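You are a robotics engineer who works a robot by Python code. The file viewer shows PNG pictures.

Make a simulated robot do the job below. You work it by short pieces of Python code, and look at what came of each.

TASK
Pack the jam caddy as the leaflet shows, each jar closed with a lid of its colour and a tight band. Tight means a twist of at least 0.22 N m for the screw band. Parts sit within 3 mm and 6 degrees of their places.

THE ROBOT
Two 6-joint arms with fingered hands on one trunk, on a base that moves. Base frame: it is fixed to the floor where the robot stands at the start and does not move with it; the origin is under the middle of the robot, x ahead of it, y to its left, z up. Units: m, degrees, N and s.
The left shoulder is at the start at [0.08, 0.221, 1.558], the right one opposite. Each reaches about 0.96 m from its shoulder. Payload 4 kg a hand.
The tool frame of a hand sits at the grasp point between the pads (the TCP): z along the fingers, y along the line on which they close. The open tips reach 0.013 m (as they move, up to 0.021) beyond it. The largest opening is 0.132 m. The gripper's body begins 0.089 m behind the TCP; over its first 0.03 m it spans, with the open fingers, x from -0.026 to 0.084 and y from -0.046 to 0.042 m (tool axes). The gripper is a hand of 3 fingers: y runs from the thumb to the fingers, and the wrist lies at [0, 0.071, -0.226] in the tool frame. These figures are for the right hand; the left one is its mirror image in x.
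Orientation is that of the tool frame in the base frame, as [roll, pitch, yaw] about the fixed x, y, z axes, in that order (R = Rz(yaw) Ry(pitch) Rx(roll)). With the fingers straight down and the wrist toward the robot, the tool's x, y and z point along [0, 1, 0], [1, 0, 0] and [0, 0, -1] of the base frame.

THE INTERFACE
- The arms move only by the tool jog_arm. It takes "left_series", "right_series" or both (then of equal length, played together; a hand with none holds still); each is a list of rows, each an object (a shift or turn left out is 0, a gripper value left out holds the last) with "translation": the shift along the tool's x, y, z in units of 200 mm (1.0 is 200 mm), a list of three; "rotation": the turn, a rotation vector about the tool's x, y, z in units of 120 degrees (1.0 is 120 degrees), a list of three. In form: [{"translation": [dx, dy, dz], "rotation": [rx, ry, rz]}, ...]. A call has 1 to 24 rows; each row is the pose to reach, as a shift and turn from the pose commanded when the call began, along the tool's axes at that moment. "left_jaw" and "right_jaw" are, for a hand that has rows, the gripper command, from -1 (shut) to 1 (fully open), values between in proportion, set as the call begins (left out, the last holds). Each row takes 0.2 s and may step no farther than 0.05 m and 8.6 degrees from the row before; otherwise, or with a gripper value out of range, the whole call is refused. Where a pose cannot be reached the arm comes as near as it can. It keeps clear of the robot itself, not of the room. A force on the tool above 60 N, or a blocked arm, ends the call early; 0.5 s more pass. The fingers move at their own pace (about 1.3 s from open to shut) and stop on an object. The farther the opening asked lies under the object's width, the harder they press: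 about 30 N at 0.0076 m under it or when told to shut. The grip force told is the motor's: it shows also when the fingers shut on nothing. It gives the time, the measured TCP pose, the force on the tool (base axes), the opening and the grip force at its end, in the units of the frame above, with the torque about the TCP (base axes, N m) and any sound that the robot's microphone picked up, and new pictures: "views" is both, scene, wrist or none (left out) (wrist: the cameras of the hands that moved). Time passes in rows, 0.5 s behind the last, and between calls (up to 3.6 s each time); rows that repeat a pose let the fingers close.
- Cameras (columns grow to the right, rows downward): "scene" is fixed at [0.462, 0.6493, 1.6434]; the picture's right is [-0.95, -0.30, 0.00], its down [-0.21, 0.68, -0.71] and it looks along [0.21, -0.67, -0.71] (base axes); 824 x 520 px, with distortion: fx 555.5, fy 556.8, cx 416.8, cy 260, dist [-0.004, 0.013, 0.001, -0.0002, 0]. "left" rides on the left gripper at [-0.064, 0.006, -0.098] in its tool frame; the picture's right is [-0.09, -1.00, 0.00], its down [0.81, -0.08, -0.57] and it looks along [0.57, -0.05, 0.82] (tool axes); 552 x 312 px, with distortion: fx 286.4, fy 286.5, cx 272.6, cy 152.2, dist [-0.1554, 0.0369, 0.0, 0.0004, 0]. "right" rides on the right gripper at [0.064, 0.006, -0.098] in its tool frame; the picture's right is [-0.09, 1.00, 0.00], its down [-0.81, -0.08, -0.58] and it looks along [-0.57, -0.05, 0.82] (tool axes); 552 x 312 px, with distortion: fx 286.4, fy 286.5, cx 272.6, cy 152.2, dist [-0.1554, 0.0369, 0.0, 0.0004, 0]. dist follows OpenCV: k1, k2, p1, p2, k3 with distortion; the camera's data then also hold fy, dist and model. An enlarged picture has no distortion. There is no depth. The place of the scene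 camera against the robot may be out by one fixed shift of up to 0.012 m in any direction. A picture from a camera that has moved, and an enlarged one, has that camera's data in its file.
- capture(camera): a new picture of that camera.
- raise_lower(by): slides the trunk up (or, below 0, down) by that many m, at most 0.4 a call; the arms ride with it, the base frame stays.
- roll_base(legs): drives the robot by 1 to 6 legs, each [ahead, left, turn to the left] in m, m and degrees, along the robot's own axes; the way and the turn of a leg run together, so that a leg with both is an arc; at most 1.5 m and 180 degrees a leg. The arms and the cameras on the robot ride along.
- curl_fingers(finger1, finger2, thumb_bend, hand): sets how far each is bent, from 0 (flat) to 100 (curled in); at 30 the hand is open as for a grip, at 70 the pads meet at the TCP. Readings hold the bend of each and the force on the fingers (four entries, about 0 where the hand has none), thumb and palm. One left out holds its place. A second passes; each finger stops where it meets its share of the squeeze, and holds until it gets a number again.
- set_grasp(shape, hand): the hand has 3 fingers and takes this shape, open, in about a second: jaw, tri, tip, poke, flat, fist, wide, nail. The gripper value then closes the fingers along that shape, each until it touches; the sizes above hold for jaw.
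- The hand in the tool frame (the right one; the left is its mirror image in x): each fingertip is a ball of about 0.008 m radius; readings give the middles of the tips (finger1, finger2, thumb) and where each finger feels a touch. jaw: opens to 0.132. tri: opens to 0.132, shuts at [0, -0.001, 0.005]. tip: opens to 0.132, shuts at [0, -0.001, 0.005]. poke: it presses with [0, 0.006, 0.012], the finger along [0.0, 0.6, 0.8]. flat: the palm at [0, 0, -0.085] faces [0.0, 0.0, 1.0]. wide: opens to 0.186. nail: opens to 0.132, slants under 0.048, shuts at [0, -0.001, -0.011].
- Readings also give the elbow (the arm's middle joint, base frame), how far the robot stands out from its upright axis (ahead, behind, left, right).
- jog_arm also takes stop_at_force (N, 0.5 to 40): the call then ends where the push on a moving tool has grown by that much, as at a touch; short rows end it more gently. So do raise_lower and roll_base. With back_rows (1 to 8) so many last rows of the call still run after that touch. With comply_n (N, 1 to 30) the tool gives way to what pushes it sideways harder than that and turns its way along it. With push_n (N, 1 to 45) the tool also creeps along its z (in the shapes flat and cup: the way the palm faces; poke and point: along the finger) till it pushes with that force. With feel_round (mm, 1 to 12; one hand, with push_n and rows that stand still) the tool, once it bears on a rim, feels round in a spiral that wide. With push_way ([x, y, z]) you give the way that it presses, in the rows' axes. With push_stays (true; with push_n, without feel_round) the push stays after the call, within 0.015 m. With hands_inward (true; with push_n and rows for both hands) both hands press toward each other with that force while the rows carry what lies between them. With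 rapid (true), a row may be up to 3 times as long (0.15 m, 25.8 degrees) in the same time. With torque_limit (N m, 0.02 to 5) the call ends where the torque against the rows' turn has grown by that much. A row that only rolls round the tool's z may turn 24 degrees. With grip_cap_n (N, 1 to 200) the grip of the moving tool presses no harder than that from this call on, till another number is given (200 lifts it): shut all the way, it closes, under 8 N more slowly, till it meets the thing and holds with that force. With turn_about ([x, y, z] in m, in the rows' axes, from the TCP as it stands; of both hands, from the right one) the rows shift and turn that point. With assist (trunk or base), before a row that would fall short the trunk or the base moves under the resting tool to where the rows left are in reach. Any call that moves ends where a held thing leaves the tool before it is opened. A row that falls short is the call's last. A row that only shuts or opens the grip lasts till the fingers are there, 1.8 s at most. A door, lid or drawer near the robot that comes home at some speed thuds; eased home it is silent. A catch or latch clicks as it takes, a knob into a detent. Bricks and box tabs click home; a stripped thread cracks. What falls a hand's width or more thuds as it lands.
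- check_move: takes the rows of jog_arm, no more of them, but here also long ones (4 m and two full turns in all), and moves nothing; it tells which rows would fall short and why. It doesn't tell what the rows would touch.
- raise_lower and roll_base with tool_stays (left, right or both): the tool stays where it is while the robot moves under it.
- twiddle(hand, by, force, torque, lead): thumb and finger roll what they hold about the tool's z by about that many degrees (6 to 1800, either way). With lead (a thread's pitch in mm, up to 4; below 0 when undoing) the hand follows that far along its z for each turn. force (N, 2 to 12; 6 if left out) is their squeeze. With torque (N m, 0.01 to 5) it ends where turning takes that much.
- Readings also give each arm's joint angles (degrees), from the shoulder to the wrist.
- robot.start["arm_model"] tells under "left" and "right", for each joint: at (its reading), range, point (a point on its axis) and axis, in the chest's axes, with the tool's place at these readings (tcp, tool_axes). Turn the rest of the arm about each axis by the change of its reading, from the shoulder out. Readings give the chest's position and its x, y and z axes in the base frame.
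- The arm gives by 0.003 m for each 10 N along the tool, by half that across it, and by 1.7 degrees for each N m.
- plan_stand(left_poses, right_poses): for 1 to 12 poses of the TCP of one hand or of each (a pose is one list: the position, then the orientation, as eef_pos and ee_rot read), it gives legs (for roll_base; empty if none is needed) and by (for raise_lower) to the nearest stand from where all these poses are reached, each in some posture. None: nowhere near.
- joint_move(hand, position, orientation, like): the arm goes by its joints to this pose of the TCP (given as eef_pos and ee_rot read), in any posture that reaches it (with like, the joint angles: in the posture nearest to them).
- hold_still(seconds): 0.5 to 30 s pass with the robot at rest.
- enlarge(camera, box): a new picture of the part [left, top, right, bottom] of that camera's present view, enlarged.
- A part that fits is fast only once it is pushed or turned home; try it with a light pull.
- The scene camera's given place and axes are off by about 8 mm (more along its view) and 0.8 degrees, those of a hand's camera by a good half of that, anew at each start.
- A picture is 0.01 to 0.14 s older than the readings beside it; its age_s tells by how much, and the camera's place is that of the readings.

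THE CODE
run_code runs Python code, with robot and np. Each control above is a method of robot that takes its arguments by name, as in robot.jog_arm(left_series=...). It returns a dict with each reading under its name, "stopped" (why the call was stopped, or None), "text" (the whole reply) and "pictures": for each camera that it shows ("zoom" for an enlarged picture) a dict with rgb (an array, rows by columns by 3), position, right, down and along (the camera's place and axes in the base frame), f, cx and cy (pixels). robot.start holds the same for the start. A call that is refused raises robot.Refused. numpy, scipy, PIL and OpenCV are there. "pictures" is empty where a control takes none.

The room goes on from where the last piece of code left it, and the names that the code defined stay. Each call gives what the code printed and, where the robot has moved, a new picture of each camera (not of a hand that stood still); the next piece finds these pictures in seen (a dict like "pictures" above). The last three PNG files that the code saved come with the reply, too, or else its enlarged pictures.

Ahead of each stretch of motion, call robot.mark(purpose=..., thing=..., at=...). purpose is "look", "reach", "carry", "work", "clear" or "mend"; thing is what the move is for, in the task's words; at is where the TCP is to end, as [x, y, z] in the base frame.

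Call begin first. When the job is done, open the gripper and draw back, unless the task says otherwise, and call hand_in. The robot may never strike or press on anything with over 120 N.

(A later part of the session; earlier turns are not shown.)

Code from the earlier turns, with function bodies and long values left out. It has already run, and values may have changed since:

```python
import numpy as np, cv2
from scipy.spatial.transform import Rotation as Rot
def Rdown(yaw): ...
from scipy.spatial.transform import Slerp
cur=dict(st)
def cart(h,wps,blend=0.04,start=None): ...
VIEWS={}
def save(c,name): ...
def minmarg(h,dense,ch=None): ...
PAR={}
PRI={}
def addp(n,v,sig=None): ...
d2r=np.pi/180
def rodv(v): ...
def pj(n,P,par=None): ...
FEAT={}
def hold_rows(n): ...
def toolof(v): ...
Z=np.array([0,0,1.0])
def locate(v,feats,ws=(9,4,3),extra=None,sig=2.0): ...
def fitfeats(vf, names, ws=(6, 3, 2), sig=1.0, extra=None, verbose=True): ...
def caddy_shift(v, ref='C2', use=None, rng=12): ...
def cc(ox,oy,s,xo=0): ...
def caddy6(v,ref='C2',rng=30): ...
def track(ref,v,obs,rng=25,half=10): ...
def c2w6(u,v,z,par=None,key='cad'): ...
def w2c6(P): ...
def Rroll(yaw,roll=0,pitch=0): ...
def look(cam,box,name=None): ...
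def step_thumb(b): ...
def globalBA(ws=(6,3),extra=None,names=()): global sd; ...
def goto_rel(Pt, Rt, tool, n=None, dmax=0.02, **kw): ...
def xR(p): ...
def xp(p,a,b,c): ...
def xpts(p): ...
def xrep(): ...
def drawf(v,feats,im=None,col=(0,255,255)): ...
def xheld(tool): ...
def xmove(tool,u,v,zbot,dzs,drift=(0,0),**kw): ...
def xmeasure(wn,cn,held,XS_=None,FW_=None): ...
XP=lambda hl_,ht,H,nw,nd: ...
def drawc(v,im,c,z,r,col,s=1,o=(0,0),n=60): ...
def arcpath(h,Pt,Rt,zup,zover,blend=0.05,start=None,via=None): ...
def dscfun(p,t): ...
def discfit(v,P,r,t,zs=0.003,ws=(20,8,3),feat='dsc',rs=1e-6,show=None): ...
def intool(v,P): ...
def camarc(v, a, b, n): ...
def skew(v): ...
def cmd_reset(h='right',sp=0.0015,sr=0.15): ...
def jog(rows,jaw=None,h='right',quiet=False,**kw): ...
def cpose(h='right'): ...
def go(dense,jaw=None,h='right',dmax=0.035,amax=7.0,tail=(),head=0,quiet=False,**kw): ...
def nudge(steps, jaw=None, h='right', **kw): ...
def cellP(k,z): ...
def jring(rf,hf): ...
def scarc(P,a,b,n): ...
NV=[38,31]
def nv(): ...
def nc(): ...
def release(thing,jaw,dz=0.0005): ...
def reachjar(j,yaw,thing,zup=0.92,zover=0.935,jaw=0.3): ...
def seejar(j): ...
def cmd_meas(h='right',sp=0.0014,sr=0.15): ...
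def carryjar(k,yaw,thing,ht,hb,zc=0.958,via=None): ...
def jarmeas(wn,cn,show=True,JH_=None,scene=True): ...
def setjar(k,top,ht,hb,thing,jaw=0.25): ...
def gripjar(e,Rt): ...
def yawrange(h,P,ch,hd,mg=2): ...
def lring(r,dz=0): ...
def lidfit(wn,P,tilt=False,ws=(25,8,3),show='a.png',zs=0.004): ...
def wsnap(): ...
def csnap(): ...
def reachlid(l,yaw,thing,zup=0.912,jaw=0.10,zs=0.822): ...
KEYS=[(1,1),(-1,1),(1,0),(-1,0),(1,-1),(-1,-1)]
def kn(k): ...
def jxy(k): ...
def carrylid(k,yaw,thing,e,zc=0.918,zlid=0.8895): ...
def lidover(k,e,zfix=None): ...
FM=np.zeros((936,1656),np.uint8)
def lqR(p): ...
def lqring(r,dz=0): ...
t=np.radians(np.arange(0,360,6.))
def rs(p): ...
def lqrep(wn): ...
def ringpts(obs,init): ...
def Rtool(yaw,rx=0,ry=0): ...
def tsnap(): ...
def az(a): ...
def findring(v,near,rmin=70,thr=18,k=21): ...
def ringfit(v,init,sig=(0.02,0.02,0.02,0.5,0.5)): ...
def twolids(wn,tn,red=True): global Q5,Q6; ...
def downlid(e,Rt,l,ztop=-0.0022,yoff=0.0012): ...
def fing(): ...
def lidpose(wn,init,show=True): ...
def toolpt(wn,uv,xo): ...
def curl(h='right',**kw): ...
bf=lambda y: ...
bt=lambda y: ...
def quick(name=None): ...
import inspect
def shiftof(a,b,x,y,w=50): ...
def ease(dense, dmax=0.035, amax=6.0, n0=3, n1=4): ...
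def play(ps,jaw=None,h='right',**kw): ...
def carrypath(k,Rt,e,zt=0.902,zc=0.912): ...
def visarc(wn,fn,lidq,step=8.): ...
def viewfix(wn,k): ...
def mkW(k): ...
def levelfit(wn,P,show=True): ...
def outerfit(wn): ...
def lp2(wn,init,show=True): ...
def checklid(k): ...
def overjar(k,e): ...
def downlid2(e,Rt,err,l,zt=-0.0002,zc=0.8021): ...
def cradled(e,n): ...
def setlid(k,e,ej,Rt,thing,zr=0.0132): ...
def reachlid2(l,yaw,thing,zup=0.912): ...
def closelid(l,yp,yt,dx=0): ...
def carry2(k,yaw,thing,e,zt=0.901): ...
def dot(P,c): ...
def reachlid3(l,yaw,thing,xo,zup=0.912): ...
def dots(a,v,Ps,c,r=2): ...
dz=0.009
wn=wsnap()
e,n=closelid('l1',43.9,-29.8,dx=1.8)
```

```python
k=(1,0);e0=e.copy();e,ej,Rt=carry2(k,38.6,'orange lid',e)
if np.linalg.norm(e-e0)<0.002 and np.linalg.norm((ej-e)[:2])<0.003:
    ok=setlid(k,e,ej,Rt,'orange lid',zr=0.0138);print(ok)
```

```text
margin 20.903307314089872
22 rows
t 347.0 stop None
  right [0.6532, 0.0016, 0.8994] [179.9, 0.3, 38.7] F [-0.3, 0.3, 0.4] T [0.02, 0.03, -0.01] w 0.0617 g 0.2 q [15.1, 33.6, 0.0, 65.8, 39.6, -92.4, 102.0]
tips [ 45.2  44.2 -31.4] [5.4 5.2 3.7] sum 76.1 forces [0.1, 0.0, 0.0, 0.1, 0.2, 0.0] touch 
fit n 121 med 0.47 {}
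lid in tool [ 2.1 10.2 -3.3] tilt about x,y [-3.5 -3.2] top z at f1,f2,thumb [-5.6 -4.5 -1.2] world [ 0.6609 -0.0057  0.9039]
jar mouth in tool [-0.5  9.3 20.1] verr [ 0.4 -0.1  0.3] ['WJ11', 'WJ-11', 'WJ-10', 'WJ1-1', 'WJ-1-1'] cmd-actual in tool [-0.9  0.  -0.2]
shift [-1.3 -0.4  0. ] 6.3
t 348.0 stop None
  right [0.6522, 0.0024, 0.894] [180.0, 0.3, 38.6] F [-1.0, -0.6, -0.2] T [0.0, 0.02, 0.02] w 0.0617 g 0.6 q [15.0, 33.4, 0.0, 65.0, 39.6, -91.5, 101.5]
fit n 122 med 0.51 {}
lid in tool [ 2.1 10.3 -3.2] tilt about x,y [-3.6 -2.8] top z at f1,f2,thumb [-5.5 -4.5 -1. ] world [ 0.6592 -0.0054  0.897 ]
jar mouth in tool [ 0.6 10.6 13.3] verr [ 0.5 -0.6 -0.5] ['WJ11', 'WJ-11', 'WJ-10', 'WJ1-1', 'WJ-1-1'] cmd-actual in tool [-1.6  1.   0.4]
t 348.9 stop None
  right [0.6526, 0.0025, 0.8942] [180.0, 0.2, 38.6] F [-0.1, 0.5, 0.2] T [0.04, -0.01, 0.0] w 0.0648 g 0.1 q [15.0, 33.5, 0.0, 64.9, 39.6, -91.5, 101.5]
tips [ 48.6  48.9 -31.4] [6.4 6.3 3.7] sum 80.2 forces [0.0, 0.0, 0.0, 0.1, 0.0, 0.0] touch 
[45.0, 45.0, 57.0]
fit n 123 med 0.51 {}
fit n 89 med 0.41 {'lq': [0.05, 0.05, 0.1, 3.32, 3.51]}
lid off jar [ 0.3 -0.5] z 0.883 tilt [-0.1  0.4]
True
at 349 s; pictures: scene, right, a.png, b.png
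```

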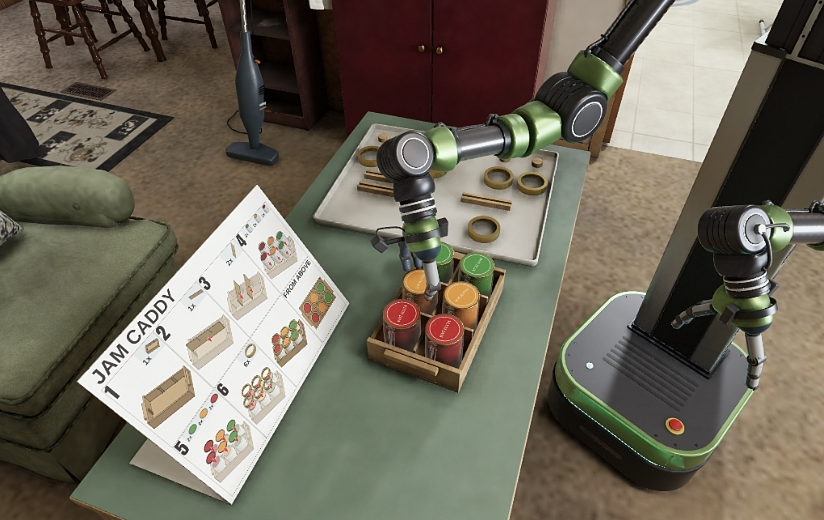

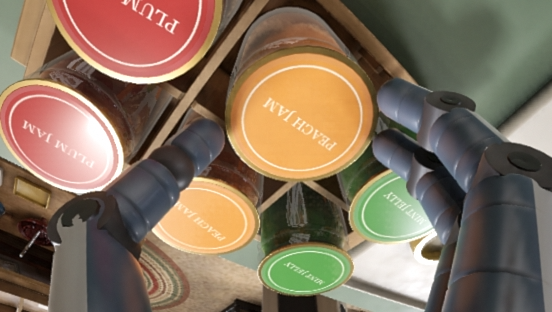

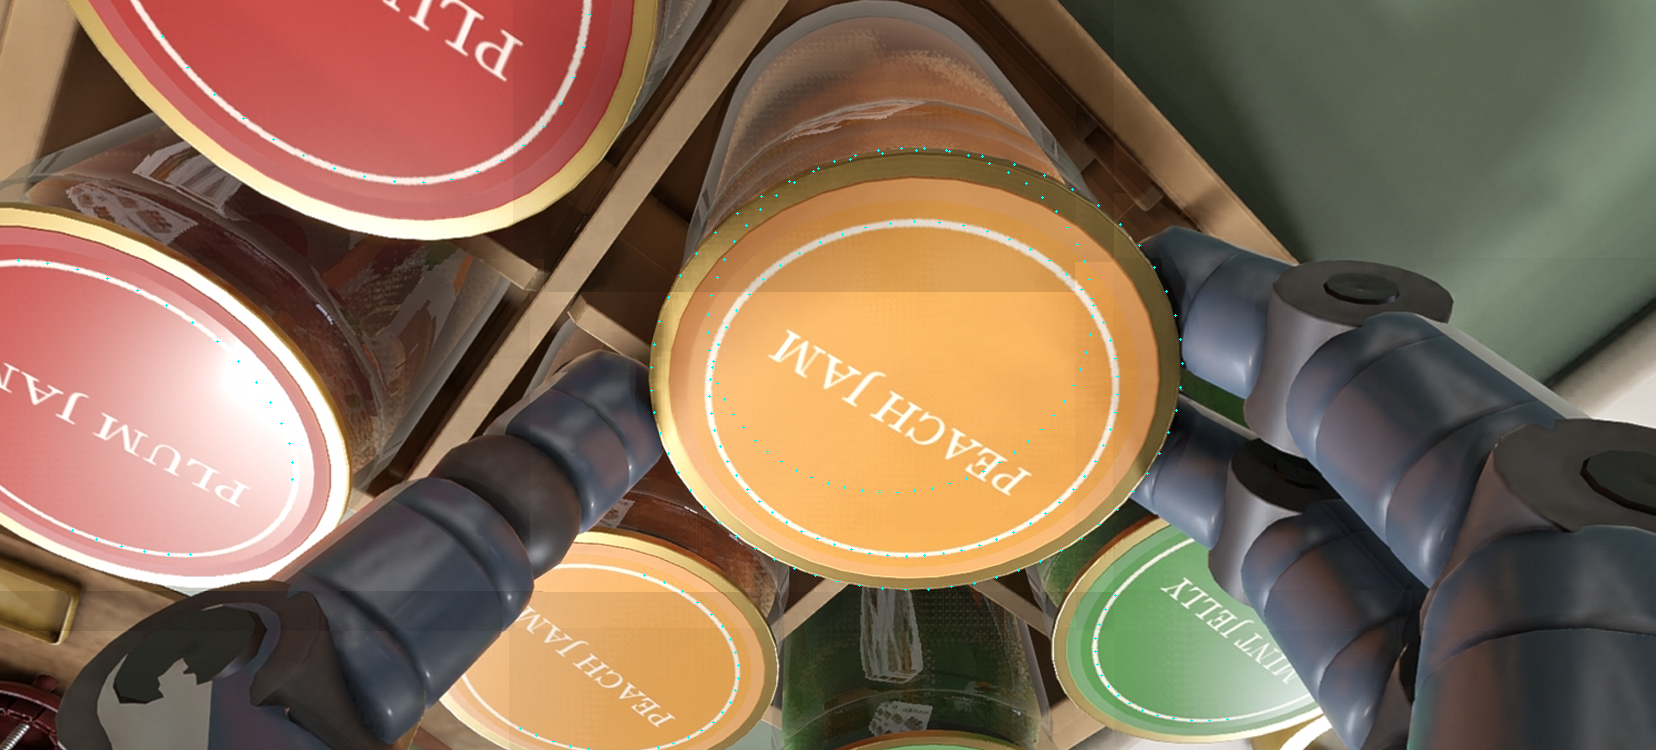

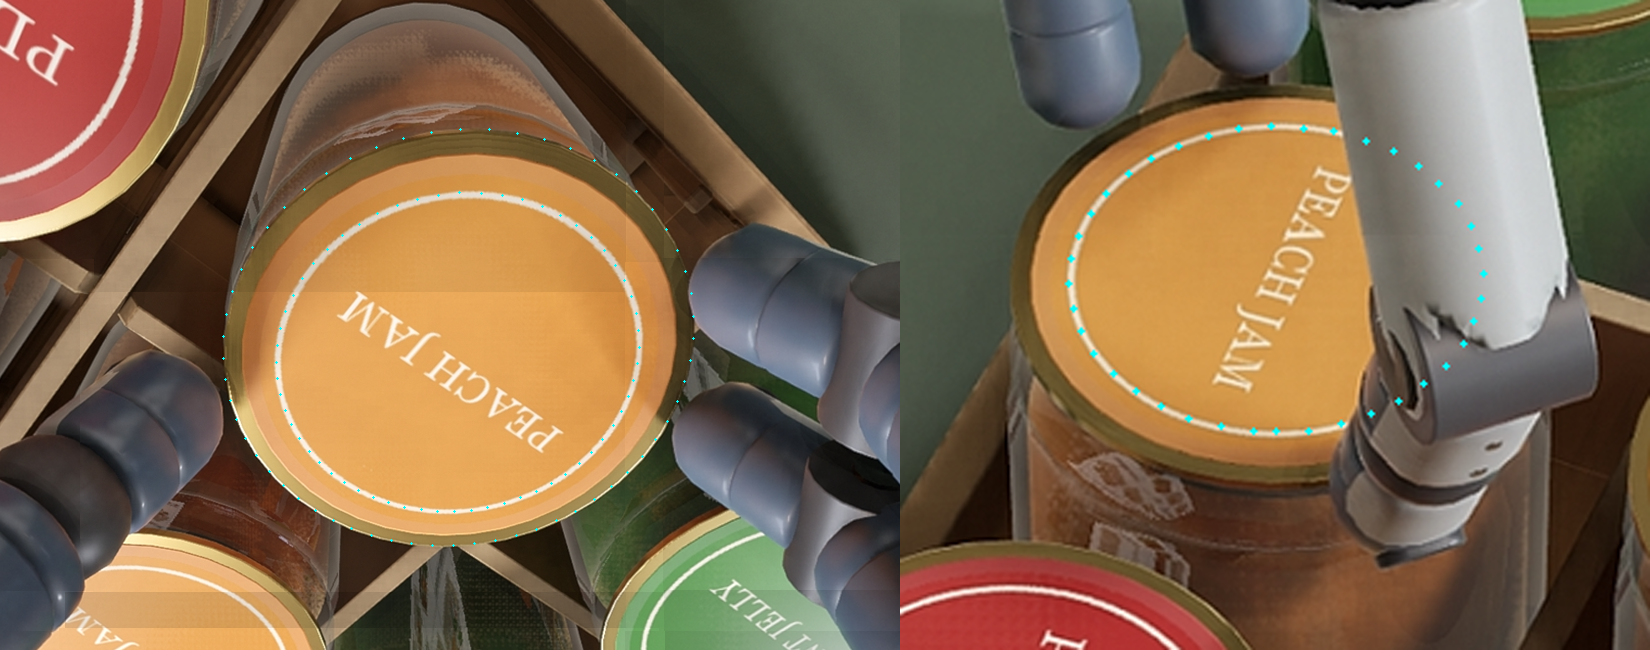

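```python
mkW(k)
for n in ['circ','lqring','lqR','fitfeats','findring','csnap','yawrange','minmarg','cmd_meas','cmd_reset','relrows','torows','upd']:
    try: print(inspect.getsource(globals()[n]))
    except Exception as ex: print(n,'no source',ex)
print([ (q,PAR[q]) for q in PAR if q.startswith('b') or q.startswith('wJ')]);print(FEAT['b0o'],FEAT['b0i'],FEAT['Qo'])
```

```text
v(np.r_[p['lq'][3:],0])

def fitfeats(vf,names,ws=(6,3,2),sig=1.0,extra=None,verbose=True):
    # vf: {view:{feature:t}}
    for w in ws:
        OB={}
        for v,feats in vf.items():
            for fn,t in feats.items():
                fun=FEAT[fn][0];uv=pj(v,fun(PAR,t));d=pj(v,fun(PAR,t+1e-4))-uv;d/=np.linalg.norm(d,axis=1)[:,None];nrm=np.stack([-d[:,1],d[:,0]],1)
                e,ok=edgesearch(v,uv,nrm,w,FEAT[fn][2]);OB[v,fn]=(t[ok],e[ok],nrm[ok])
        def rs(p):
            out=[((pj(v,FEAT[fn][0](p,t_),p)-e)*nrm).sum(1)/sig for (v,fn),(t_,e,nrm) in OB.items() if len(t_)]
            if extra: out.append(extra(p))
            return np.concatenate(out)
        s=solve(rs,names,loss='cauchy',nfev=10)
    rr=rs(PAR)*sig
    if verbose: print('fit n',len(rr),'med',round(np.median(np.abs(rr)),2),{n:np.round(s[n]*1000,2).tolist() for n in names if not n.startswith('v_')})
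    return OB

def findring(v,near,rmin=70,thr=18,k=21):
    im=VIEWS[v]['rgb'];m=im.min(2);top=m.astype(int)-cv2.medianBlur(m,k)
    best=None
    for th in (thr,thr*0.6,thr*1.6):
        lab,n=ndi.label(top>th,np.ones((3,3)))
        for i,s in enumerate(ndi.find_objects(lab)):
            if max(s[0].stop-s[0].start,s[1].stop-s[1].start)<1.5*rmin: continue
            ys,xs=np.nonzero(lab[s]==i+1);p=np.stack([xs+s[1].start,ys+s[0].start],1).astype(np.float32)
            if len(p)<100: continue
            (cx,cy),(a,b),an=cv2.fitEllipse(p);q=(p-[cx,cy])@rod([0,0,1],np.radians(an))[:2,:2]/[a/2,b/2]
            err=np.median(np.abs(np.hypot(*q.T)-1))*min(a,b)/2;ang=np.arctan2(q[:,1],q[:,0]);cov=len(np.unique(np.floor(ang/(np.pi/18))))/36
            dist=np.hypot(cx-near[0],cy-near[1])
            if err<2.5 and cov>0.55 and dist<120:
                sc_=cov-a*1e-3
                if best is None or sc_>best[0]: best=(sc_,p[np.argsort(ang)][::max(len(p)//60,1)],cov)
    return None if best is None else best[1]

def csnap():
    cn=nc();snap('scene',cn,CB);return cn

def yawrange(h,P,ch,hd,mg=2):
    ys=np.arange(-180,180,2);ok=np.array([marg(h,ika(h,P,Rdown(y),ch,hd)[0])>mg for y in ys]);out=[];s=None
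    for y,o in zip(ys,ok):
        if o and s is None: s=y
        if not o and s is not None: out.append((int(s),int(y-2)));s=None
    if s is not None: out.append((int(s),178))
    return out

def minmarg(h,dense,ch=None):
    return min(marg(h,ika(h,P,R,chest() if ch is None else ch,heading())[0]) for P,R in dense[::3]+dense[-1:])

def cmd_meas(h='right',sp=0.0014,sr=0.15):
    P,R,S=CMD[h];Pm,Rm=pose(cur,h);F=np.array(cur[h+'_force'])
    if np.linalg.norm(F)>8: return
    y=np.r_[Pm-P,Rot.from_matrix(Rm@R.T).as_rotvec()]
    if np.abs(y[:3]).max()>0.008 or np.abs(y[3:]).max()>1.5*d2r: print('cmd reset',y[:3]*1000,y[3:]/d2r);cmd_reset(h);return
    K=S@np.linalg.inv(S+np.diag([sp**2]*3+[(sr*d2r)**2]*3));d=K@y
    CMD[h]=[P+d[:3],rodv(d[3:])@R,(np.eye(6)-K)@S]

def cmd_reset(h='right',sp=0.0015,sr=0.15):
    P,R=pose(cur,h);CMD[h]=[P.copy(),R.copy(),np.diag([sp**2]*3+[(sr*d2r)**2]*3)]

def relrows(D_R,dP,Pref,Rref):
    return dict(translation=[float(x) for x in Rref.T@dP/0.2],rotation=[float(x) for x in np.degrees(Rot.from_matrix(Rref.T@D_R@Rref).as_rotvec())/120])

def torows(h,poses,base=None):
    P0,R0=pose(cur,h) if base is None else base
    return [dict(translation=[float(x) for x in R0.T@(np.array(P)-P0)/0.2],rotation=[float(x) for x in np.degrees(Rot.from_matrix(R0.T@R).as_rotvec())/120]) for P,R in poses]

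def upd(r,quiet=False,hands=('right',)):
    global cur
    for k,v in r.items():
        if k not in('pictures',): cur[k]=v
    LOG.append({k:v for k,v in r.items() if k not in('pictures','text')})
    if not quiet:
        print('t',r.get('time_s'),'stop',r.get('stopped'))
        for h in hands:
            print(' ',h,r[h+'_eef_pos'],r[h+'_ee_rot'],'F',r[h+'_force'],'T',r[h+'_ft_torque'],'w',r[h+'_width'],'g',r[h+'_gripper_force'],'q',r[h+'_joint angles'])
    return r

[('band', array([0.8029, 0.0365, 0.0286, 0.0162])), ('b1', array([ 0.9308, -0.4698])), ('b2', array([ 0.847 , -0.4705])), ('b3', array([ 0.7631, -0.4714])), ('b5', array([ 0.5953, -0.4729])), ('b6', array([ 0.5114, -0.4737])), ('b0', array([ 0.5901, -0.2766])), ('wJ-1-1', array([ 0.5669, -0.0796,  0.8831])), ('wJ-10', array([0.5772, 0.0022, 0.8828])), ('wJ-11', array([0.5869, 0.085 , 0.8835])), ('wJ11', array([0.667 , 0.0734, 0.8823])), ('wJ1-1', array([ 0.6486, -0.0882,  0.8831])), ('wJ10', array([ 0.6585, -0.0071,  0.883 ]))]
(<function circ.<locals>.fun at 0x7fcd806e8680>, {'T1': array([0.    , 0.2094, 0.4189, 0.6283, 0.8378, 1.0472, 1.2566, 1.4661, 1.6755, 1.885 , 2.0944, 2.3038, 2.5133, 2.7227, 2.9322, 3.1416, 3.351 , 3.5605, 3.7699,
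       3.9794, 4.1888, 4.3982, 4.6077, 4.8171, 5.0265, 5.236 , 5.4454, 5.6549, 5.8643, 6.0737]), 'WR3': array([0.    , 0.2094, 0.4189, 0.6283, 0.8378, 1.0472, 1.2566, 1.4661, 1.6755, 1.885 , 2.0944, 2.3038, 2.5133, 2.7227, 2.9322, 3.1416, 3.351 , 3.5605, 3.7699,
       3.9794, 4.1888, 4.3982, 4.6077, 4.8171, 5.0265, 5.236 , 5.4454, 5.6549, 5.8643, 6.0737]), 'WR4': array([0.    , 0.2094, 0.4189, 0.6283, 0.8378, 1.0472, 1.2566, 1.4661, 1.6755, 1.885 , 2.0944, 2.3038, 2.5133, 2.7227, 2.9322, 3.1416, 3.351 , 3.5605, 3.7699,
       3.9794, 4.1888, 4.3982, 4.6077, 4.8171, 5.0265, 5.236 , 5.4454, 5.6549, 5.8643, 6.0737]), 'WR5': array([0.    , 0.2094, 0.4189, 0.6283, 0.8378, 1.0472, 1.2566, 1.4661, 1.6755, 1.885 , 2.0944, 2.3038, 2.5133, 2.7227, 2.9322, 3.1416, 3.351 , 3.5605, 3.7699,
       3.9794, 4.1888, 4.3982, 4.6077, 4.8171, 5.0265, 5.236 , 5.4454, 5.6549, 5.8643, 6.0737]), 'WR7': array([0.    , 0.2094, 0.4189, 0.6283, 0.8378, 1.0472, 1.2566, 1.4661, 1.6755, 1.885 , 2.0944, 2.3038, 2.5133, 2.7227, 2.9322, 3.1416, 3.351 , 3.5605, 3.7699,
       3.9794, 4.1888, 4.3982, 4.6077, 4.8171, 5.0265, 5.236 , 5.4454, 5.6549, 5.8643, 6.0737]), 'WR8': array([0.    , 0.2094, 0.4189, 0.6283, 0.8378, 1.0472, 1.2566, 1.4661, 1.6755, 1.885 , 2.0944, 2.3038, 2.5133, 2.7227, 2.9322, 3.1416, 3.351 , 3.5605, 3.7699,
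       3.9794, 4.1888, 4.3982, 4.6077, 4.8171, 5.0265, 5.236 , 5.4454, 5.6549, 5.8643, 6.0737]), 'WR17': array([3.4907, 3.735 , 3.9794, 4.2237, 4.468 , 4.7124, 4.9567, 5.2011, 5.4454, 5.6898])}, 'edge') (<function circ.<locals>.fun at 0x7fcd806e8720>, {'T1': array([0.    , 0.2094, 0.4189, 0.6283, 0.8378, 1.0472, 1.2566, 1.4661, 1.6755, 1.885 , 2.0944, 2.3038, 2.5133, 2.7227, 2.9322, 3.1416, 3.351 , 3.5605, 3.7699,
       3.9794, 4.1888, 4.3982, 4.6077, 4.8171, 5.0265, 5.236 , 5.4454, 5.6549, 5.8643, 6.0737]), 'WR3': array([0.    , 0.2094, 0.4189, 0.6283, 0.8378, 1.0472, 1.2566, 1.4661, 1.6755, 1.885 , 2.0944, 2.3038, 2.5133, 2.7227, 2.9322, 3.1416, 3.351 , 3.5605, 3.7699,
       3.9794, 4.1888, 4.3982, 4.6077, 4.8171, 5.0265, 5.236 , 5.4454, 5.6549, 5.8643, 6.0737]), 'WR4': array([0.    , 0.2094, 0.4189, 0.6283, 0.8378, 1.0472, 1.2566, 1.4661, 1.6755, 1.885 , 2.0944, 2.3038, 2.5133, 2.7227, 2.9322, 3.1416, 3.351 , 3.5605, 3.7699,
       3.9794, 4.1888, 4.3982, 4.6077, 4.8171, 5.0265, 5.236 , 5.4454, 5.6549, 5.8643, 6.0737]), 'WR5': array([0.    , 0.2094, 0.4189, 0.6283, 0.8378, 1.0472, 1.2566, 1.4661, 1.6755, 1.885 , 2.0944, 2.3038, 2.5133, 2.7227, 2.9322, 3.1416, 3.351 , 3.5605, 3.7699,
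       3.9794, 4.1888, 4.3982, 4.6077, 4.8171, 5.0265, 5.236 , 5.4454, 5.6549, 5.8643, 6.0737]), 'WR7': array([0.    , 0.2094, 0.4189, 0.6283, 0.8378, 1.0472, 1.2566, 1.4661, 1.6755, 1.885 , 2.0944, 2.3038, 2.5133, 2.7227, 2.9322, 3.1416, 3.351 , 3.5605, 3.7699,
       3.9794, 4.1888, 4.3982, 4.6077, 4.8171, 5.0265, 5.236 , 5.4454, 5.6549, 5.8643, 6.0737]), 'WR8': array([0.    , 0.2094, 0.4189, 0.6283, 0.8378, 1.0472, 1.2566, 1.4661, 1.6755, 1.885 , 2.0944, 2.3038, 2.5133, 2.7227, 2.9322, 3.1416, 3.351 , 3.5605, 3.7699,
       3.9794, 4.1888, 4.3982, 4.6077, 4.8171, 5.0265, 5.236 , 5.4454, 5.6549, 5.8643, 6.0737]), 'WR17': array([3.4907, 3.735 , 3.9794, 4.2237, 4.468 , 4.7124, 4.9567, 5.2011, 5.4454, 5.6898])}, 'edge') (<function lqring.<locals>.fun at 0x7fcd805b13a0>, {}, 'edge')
at 349 s; pictures: none, as the robot has not moved
```

```python
def bring(r,dz=0):
    def fun(p,tq):
        q=p['bq'];tq=np.atleast_1d(tq)
        return q[:3]+np.stack([r*np.cos(tq),r*np.sin(tq),np.full(len(tq),-dz)],1)@rodv(np.r_[q[3:],0]).T
    return fun
FEAT['Bo']=(bring(0.0365),{},'edge');FEAT['Bi']=(bring(0.0286),{},'edge');FEAT['Bb']=(bring(0.0365,0.0162),{},'edge')
def bandarcs(wn):
    return {'Bo':np.r_[camarc(wn,115,245,40),camarc(wn,-60,60,30)],'Bi':camarc(wn,0,354,60)}
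def bandfit(wn,P,sig=(0.01,0.01,0.001,0.005,0.005),ws=(30,14,6,3),show='a.png'):
    addp('bq',np.r_[P,0,0] if len(P)==3 else P,sig);fw=bandarcs(wn)
    fitfeats({wn:fw},['bq'],ws=ws[:2],sig=4,verbose=False)
    fitfeats({wn:fw},['bq'],ws=ws[2:],sig=1)
    tool=toolof(wn);e=intool(wn,PAR['bq'][:3]);n=tool[1].T@rodv(np.r_[PAR['bq'][3:],0])[:,2]
    print('band',np.round(PAR['bq'][:3],4),'in tool',np.round(e*1000,1),'tilt to tool',np.round(np.degrees([np.arctan2(n[1],-n[2]),np.arctan2(n[0],-n[2])]),1))
    if show: save(drawf(wn,{**fw,'Bb':camarc(wn,-60,60,20)})[:800,200:1500],show)
    return e
BY=0.0012
def reachband(b,yaw,jaw,zup=0.912):
    Rt=Rdown(yaw);Pt=np.r_[PAR[b],0.8029]-Rt@np.array([0,BY,0.0005])+Z*0.02
    P0,R0=cpose();f=float(np.clip((P0[1]+0.17)/(P0[1]-Pt[1]),0.15,0.75))
    dense=arcpath('right',Pt,Rt,zup,0.85 if Pt[1]<-0.4 else 0.875,blend=0.025,start=(P0,R0),via=[(np.r_[P0[:2]+(Pt-P0)[:2]*f,zup],f)])
    m=minmarg('right',dense);print('margin',m);assert m>2
    robot.mark(purpose='reach',thing='screw band',at=[float(x) for x in Pt-Z*0.02])
    play(ease(dense,dmax=0.044,amax=7.5,n0=2,n1=4),jaw=jaw,grip_cap_n=8)
    wn=wsnap();e=bandfit(wn,np.r_[PAR[b],0.8029]);err=cpose()[0]-toolof(wn)[0];print('cmd-actual',np.round(err*1000,1));return e,toolof(wn)[1],err
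e,Rt,err=reachband('b0',30,0.27);fing()
```

```text
margin 6.437794377212327
t 351.6 stop None
  right [0.5868, -0.2749, 0.8243] [-179.9, -0.1, 29.8] F [1.0, 0.3, 0.1] T [0.01, 0.01, 0.03] w 0.0841 g 0.1 q [38.6, -3.9, 0.0, 104.5, 40.9, -102.4, 91.7]
fit n 125 med 0.38 {'bq': [0.04, 0.03, 0.12, 2.35, 2.57]}
band [ 0.5893 -0.2767  0.8027] in tool [ 1.6  2.7 21.4] tilt to tool [-0.   0.1]
cmd-actual [ 1.9 -0.1 -0.4]
tips [ 48.6  50.3 -50.3] [6.4 6.1 3.4] sum 99.8 forces [0.1, 0.0, 0.1, 0.0, 0.0, 0.0] touch
at 352 s; pictures: scene, right, a.png
```

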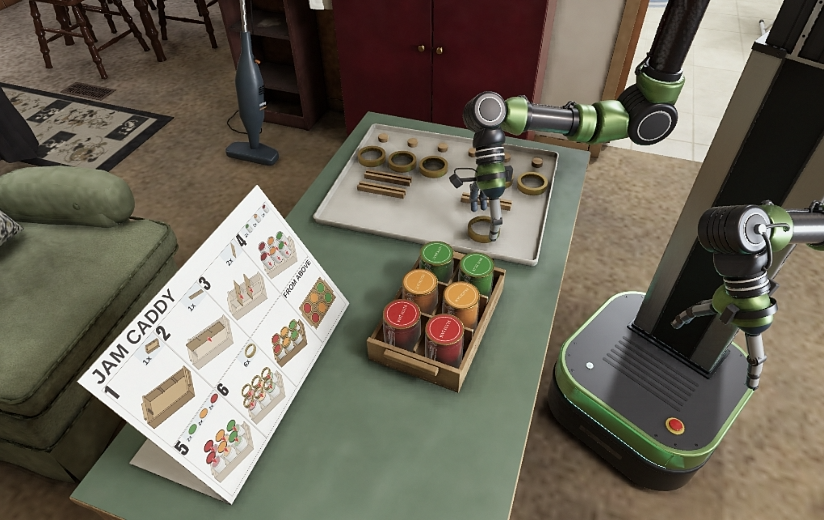

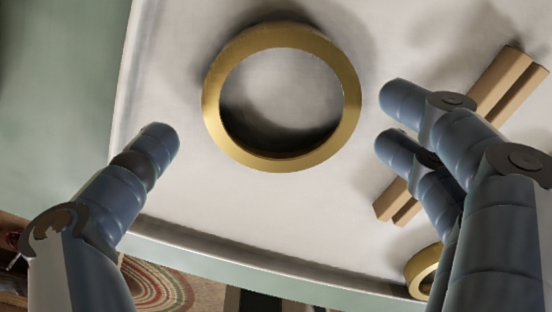

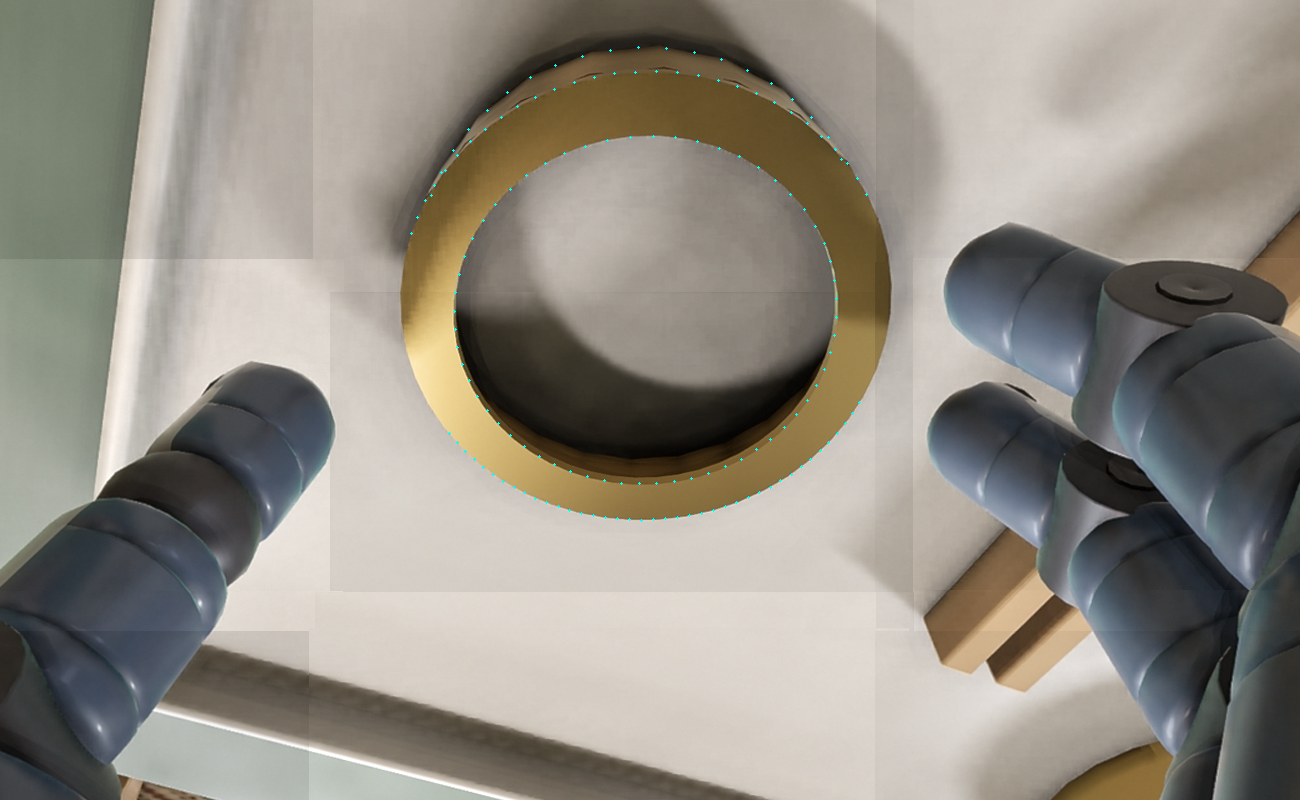

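```python
def gripband(e,Rt,err,b,zt=0.0003,cap=9):
    d=Rt@(e-np.array([0,BY,zt]))-0.7*err;dz=-d[2];d[2]=0
    n=np.linalg.norm(d);d=d*max(n-0.0005,0)/max(n,1e-9)*0.8;print('shift',np.round(d*1000,1),round(dz*1000,1))
    r=nudge([d*min(1,0.7+0.3*i)-Z*dz*f for i,f in enumerate((0.2,0.45,0.7,0.9,1))],stop_at_force=3)
    if r['stopped']: return None
    jog(hold_rows(1),jaw=-1,grip_cap_n=cap);fing()
    wn=wsnap();return bandfit(wn,np.r_[PAR[b],0.8029],sig=(0.01,0.01,0.002,0.03,0.03),ws=(14,8,5,3))
e=gripband(e,Rt,err,'b0')
```

```text
shift [ 0.3 -0.2  0. ] 20.8
t 353.0 stop None
  right [0.5895, -0.2763, 0.8029] [-179.9, -0.1, 29.7] F [0.8, 0.5, -0.5] T [0.05, 0.0, 0.0] w 0.0841 g 0.0 q [38.7, -3.8, 0.0, 100.9, 40.5, -99.8, 89.2]
t 354.4 stop None
  right [0.5893, -0.2762, 0.8028] [-179.9, -0.1, 29.7] F [-0.6, -0.5, -0.4] T [0.02, 0.01, 0.01] w 0.0672 g 8.9 q [38.7, -3.8, 0.0, 100.9, 40.5, -99.8, 89.2]
tips [ 41.4  42.2 -42.6] [5.1 4.7 3.5] sum 84.4 forces [4.2, 4.0, 0.0, 0.0, 8.2, 0.1] touch [[0.0113, 0.0361, 0.0055], [-0.0106, 0.0355, 0.0056], [0.0001, -0.0362, 0.004]]
fit n 126 med 0.45 {'bq': [0.04, 0.03, 0.09, 1.95, 2.09]}
band [ 0.5896 -0.277   0.8037] in tool [ 0.   1.  -0.8] tilt to tool [ 0.2 -0.3]
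at 354 s; pictures: scene, right, a.png
```

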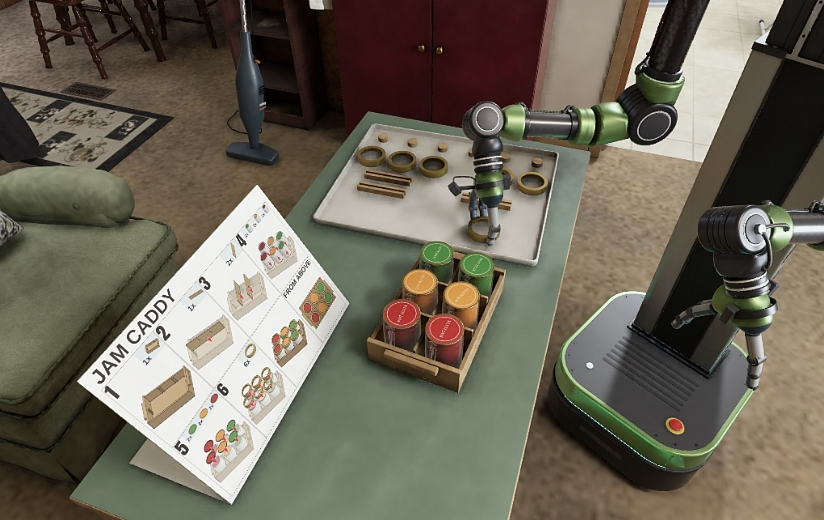

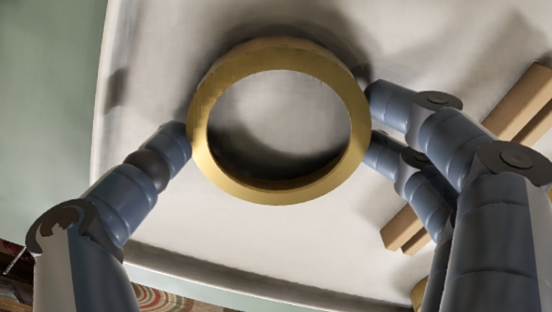

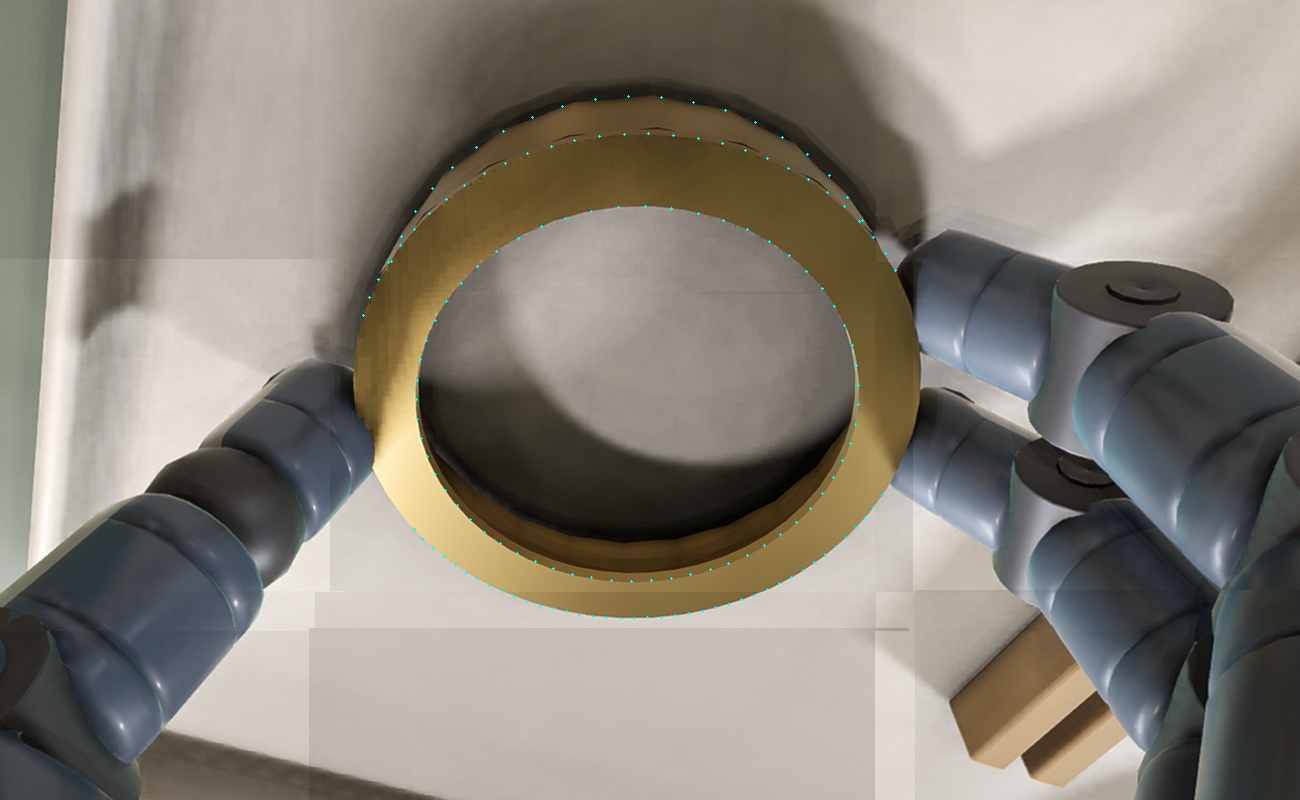

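```python
def lxy(k): return PAR['w'+kn(k)][:2]
BANDED=[]
def fmask():
    return None
def bandvis(wn,fn,own):
    tq=np.radians(np.arange(0,360,6.));uv=pj(wn,FEAT[fn][0](PAR,tq))
    M=cv2.dilate((FM>0).astype(np.uint8),np.ones((25,25),np.uint8));M[:215]=0;M[:,640:1020]=0
    M=M|np.roll(M,-60,axis=1)*(np.arange(1656)<640)[None].astype(np.uint8)|np.roll(M,50,axis=1)*(np.arange(1656)>1020)[None].astype(np.uint8)
    M2=np.zeros_like(M)
    for f in ('Bo','Bb'): cv2.fillPoly(M2,[pj(wn,FEAT[f][0](PAR,t)).astype(np.int32)],1)
    cv2.fillPoly(M2,[pj(wn,FEAT['Bi'][0](PAR,t)).astype(np.int32)],0)
    M=M|cv2.dilate(M2,np.ones((17,17),np.uint8))
    ok=(uv[:,0]>10)&(uv[:,0]<1646)&(uv[:,1]>10)&(uv[:,1]<926)&(M[np.clip(uv[:,1].astype(int),0,935),np.clip(uv[:,0].astype(int),0,1655)]==0)
    return tq[ok]
def bandover(k,e,show='a.png',sig=(0.01,0.01,0.002,0.03,0.03)):
    wn=wsnap();tool=toolof(wn);err=cpose()[0]-tool[0]
    e=bandfit(wn,tool[0]+tool[1]@e,sig=sig,ws=(14,8,5,3),show=None)
    fw={'W'+kn(k2):bandvis(wn,'W'+kn(k2),k2==k) for k2 in KEYS};fw={a:b for a,b in fw.items() if len(b)>3}
    PRI['v_'+wn]=(PRI['v_'+wn][0],np.r_[[0.001]*3,[0.06*d2r]*3])
    B0=PAR['bq'].copy();t0=toolof(wn)
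    fitfeats({wn:fw},['v_'+wn],ws=(14,7,3),sig=1.5)
    # own lid: its place as seen through the band
    n='w'+kn(k);old=PAR[n].copy();addp(n,old,[0.002,0.002,0.0002])
    if 'W'+kn(k) in fw: fitfeats({wn:{'W'+kn(k):fw['W'+kn(k)]}},[n],ws=(10,5,3),sig=1.0)
    tool=toolof(wn);PAR['bq'][:3]=tool[0]+tool[1]@e
    el=intool(wn,PAR[n]);print('lid in tool',np.round(el*1000,1),'moved',np.round((PAR[n]-old)*1000,1),'lid-band',np.round((el-e)*1000,1),'band z',round(PAR['bq'][2],4),'cmd-actual in tool',np.round(tool[1].T@err*1000,1))
    if show: save(drawf(wn,{**bandarcs(wn),**fw})[:800],show)
    return e,el,tool[1],err
def carryband(k,yaw,e,zt=0.9025,zc=0.918):
    Rt=Rdown(yaw);P0,R0=cpose();Pt=np.r_[lxy(k)-(Rt@np.r_[e[:2],0])[:2],zt]
    sl=Slerp([0,1],Rot.from_matrix(np.array([R0,Rt])))
    f=float(np.clip((-0.19-P0[1])/(Pt[1]-P0[1]),0.2,0.85))
    w=[(np.r_[P0[:2],0.85 if P0[1]<-0.4 else 0.87],R0),(np.r_[P0[:2]+f*(Pt-P0)[:2],zc],sl(f).as_matrix()),(np.r_[Pt[:2],zc],Rt),(Pt,Rt)]
    dense=cart('right',w,blend=0.015,start=(P0,R0));m=minmarg('right',dense);print('margin',m);assert m>2
    robot.mark(purpose='carry',thing='screw band',at=[float(x) for x in np.r_[Pt[:2],0.888]])
    play(ease(dense,dmax=0.042,amax=7,n0=2,n1=4));fing()
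    return bandover(k,e)
k=(-1,1);e,el,Rt,err=carryband(k,48,e)
```

```text
margin 6.18890006213654
t 358.2 stop None
  right [0.5879, 0.0861, 0.9049] [-179.7, 0.2, 47.8] F [-0.2, 0.4, 0.4] T [-0.01, -0.01, 0.01] w 0.0671 g 8.7 q [5.5, 40.9, 0.0, 53.6, 39.8, -88.1, 99.1]
tips [ 41.4  42.2 -42.6] [5.1 4.7 3.5] sum 84.4 forces [4.2, 4.1, 0.1, 0.0, 8.1, 0.1] touch [[0.0104, 0.0361, 0.0055], [-0.0098, 0.0363, 0.0047], [0.0011, -0.036, 0.0036]]
fit n 126 med 0.43 {'bq': [0.03, 0.04, 0.08, 1.99, 1.92]}
band [0.5887 0.0853 0.9056] in tool [ 0.2  0.9 -0.8] tilt to tool [ 0.2 -0.4]
fit n 130 med 0.37 {}
fit n 40 med 0.23 {'wJ-11': [0.07, 0.09, 0.13]}
lid in tool [-0.9 -0.1 20.6] moved [-0.1 -0.1 -0.1] lid-band [-1.1 -1.1 21.4] band z 0.9047 cmd-actual in tool [-0.8 -0.8  1.5]
at 358 s; pictures: scene, right, a.png
```

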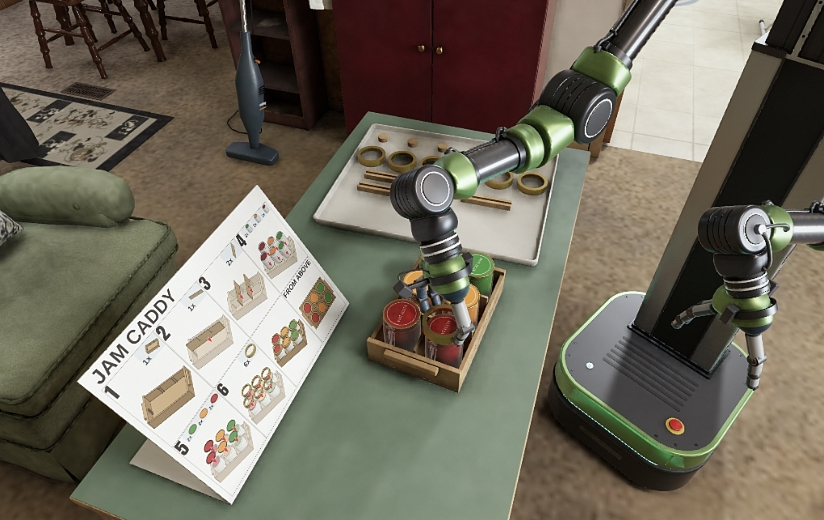

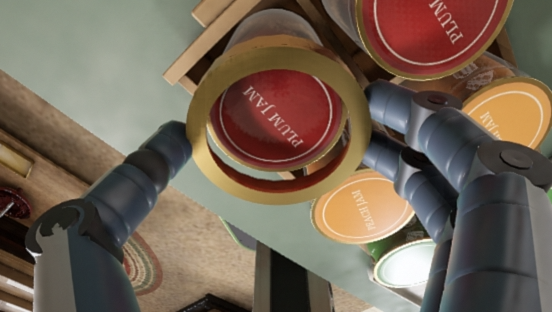

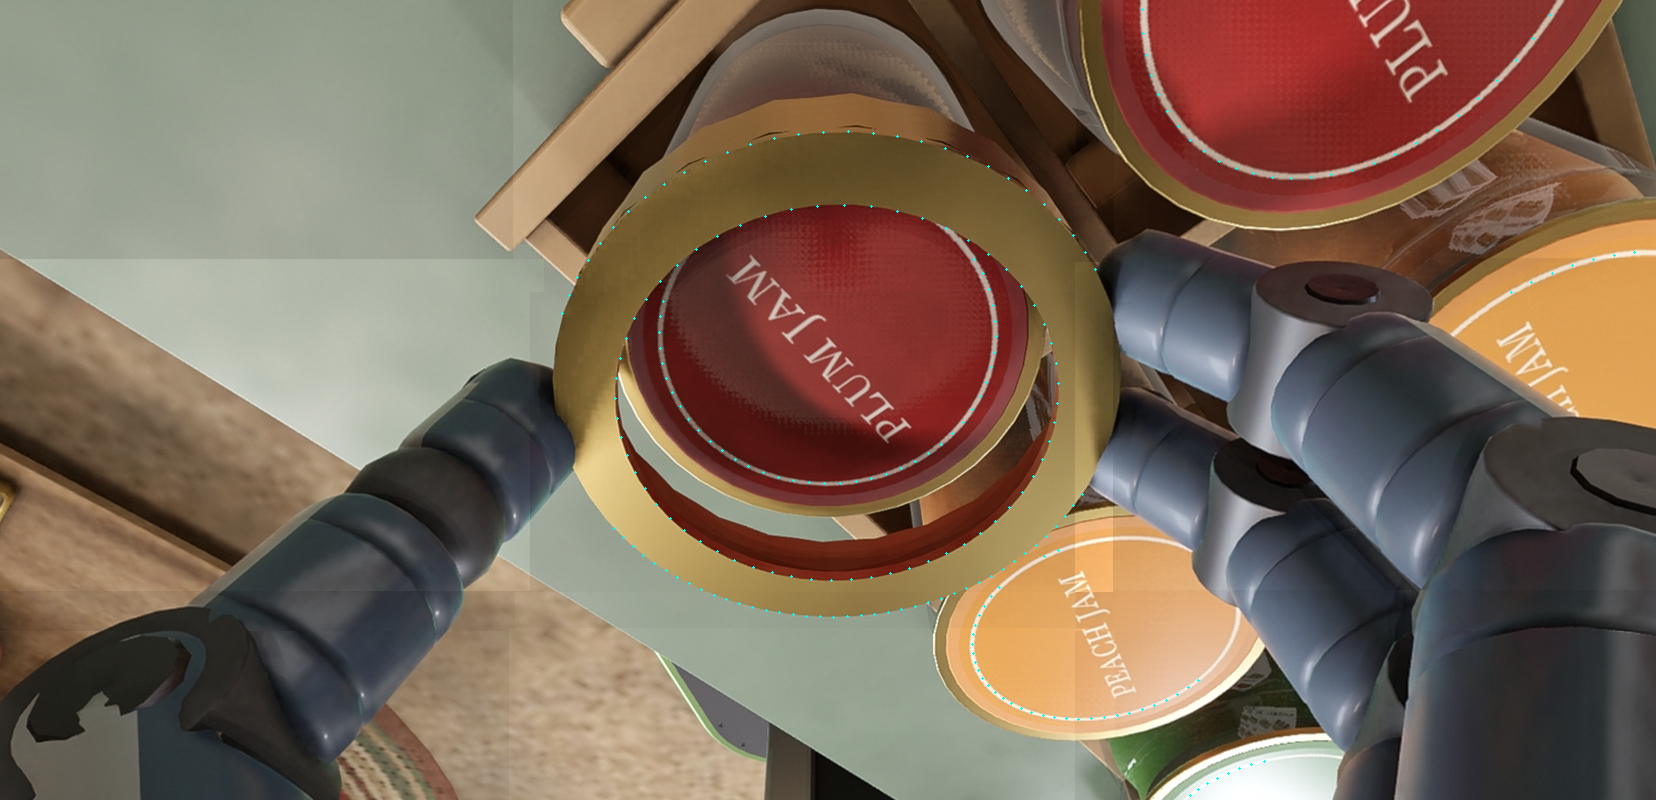

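```python
wn='WR%d'%NV[0]
sc=3;a=cv2.resize(VIEWS[wn]['rgb'][400:650,600:1080],None,fx=sc,fy=sc,interpolation=cv2.INTER_CUBIC)
for r_,c in ((0.033,(0,255,255)),(0.034,(0,255,0)),(0.035,(0,0,255))):
    for q in pj(wn,bring(r_,0.0162)(PAR,camarc(wn,130,230,26))):
        q=(q-[600,400]+0.5)*sc-0.5;cv2.circle(a,(int(round(q[0])),int(round(q[1]))),2,c,-1)
save(a,'a.png')
```

```text
at 358 s; pictures: a.png
```

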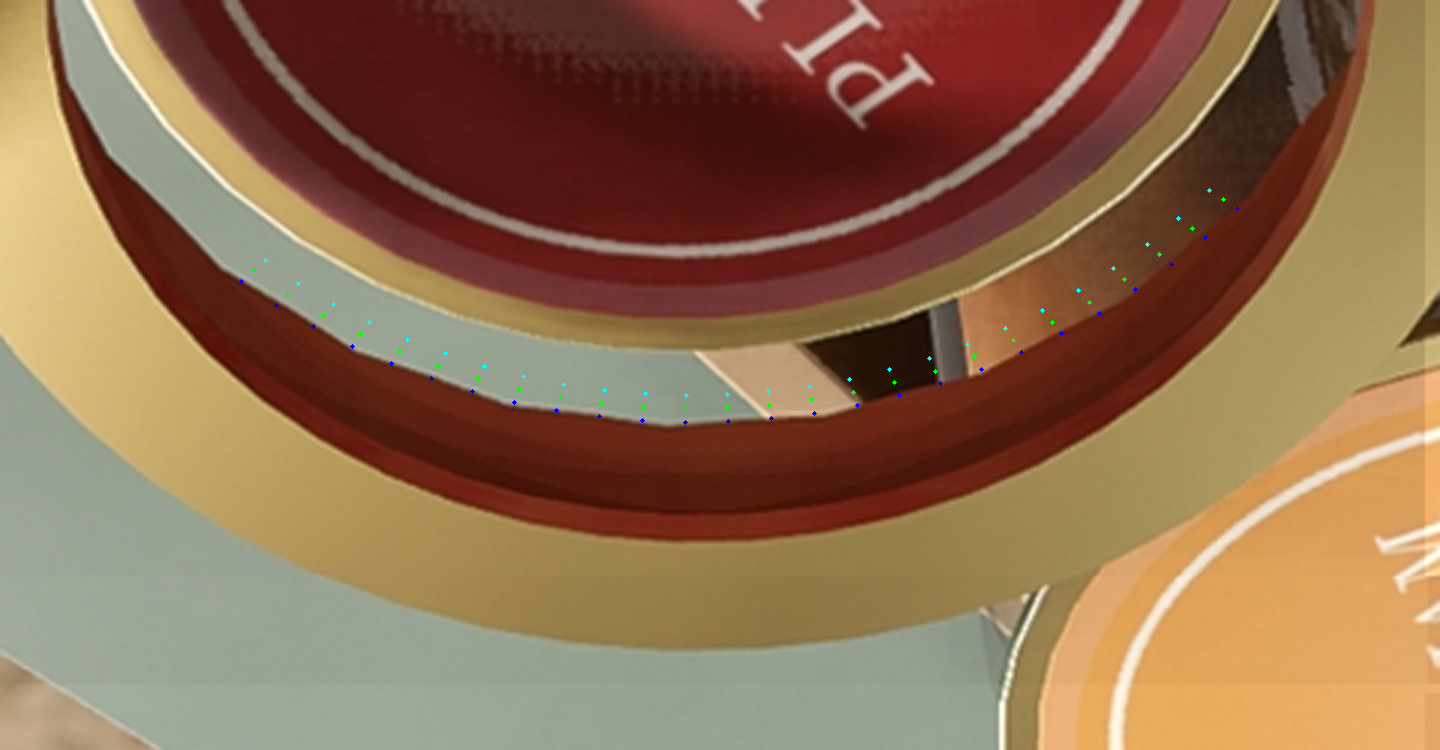

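```python
d=Rt@np.r_[(el-e)[:2],0]-0.7*err;d[2]=0;d*=0.7;print(np.round(d*1000,1))
dz=(el-e)[2]-0.002
r=nudge([d-Z*dz*f for f in (0.2,0.4,0.55,0.68,0.78,0.86,0.93,1.0)],stop_at_force=3);fing()
e,el,Rt,err=bandover(k,e)
```

```text
[-0.5 -0.1  0. ]
t 360.0 stop stopped in row 7 (right hand): the force on the tool changed by as much as was asked; the commanded pose now lies on the row's line, as far along as the tool got
  right [0.586, 0.0859, 0.8902] [-179.8, 0.2, 47.8] F [-0.5, 0.2, 1.0] T [-0.04, -0.01, 0.02] w 0.0665 g 8.5 q [5.4, 40.8, 0.0, 51.5, 39.8, -86.4, 97.8]
    ["stopped in row 7 (right hand): the force on the tool changed by as much as was asked; the commanded pose now lies on the row's line, as far along as the tool got"]
tips [ 41.4  42.2 -42.6] [5.1 4.7 3.5] sum 84.4 forces [4.4, 4.2, 0.0, 0.0, 8.5, 0.0] touch [[0.0095, 0.0363, 0.0053], [-0.0093, 0.0353, 0.0052], [0.001, -0.0362, 0.0045]]
fit n 126 med 0.3 {'bq': [0.03, 0.03, 0.09, 1.98, 1.91]}
band [0.5865 0.0852 0.8912] in tool [ 0.2  0.7 -1. ] tilt to tool [-0.1 -0.3]
fit n 121 med 0.38 {}
fit n 44 med 0.29 {'wJ-11': [0.06, 0.06, 0.1]}
lid in tool [0.8 0.9 6.8] moved [0.1 0.1 0.1] lid-band [0.6 0.2 7.8] band z 0.8913 cmd-actual in tool [ 0.4 -0.2 -0. ]
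at 360 s; pictures: scene, right, a.png
```

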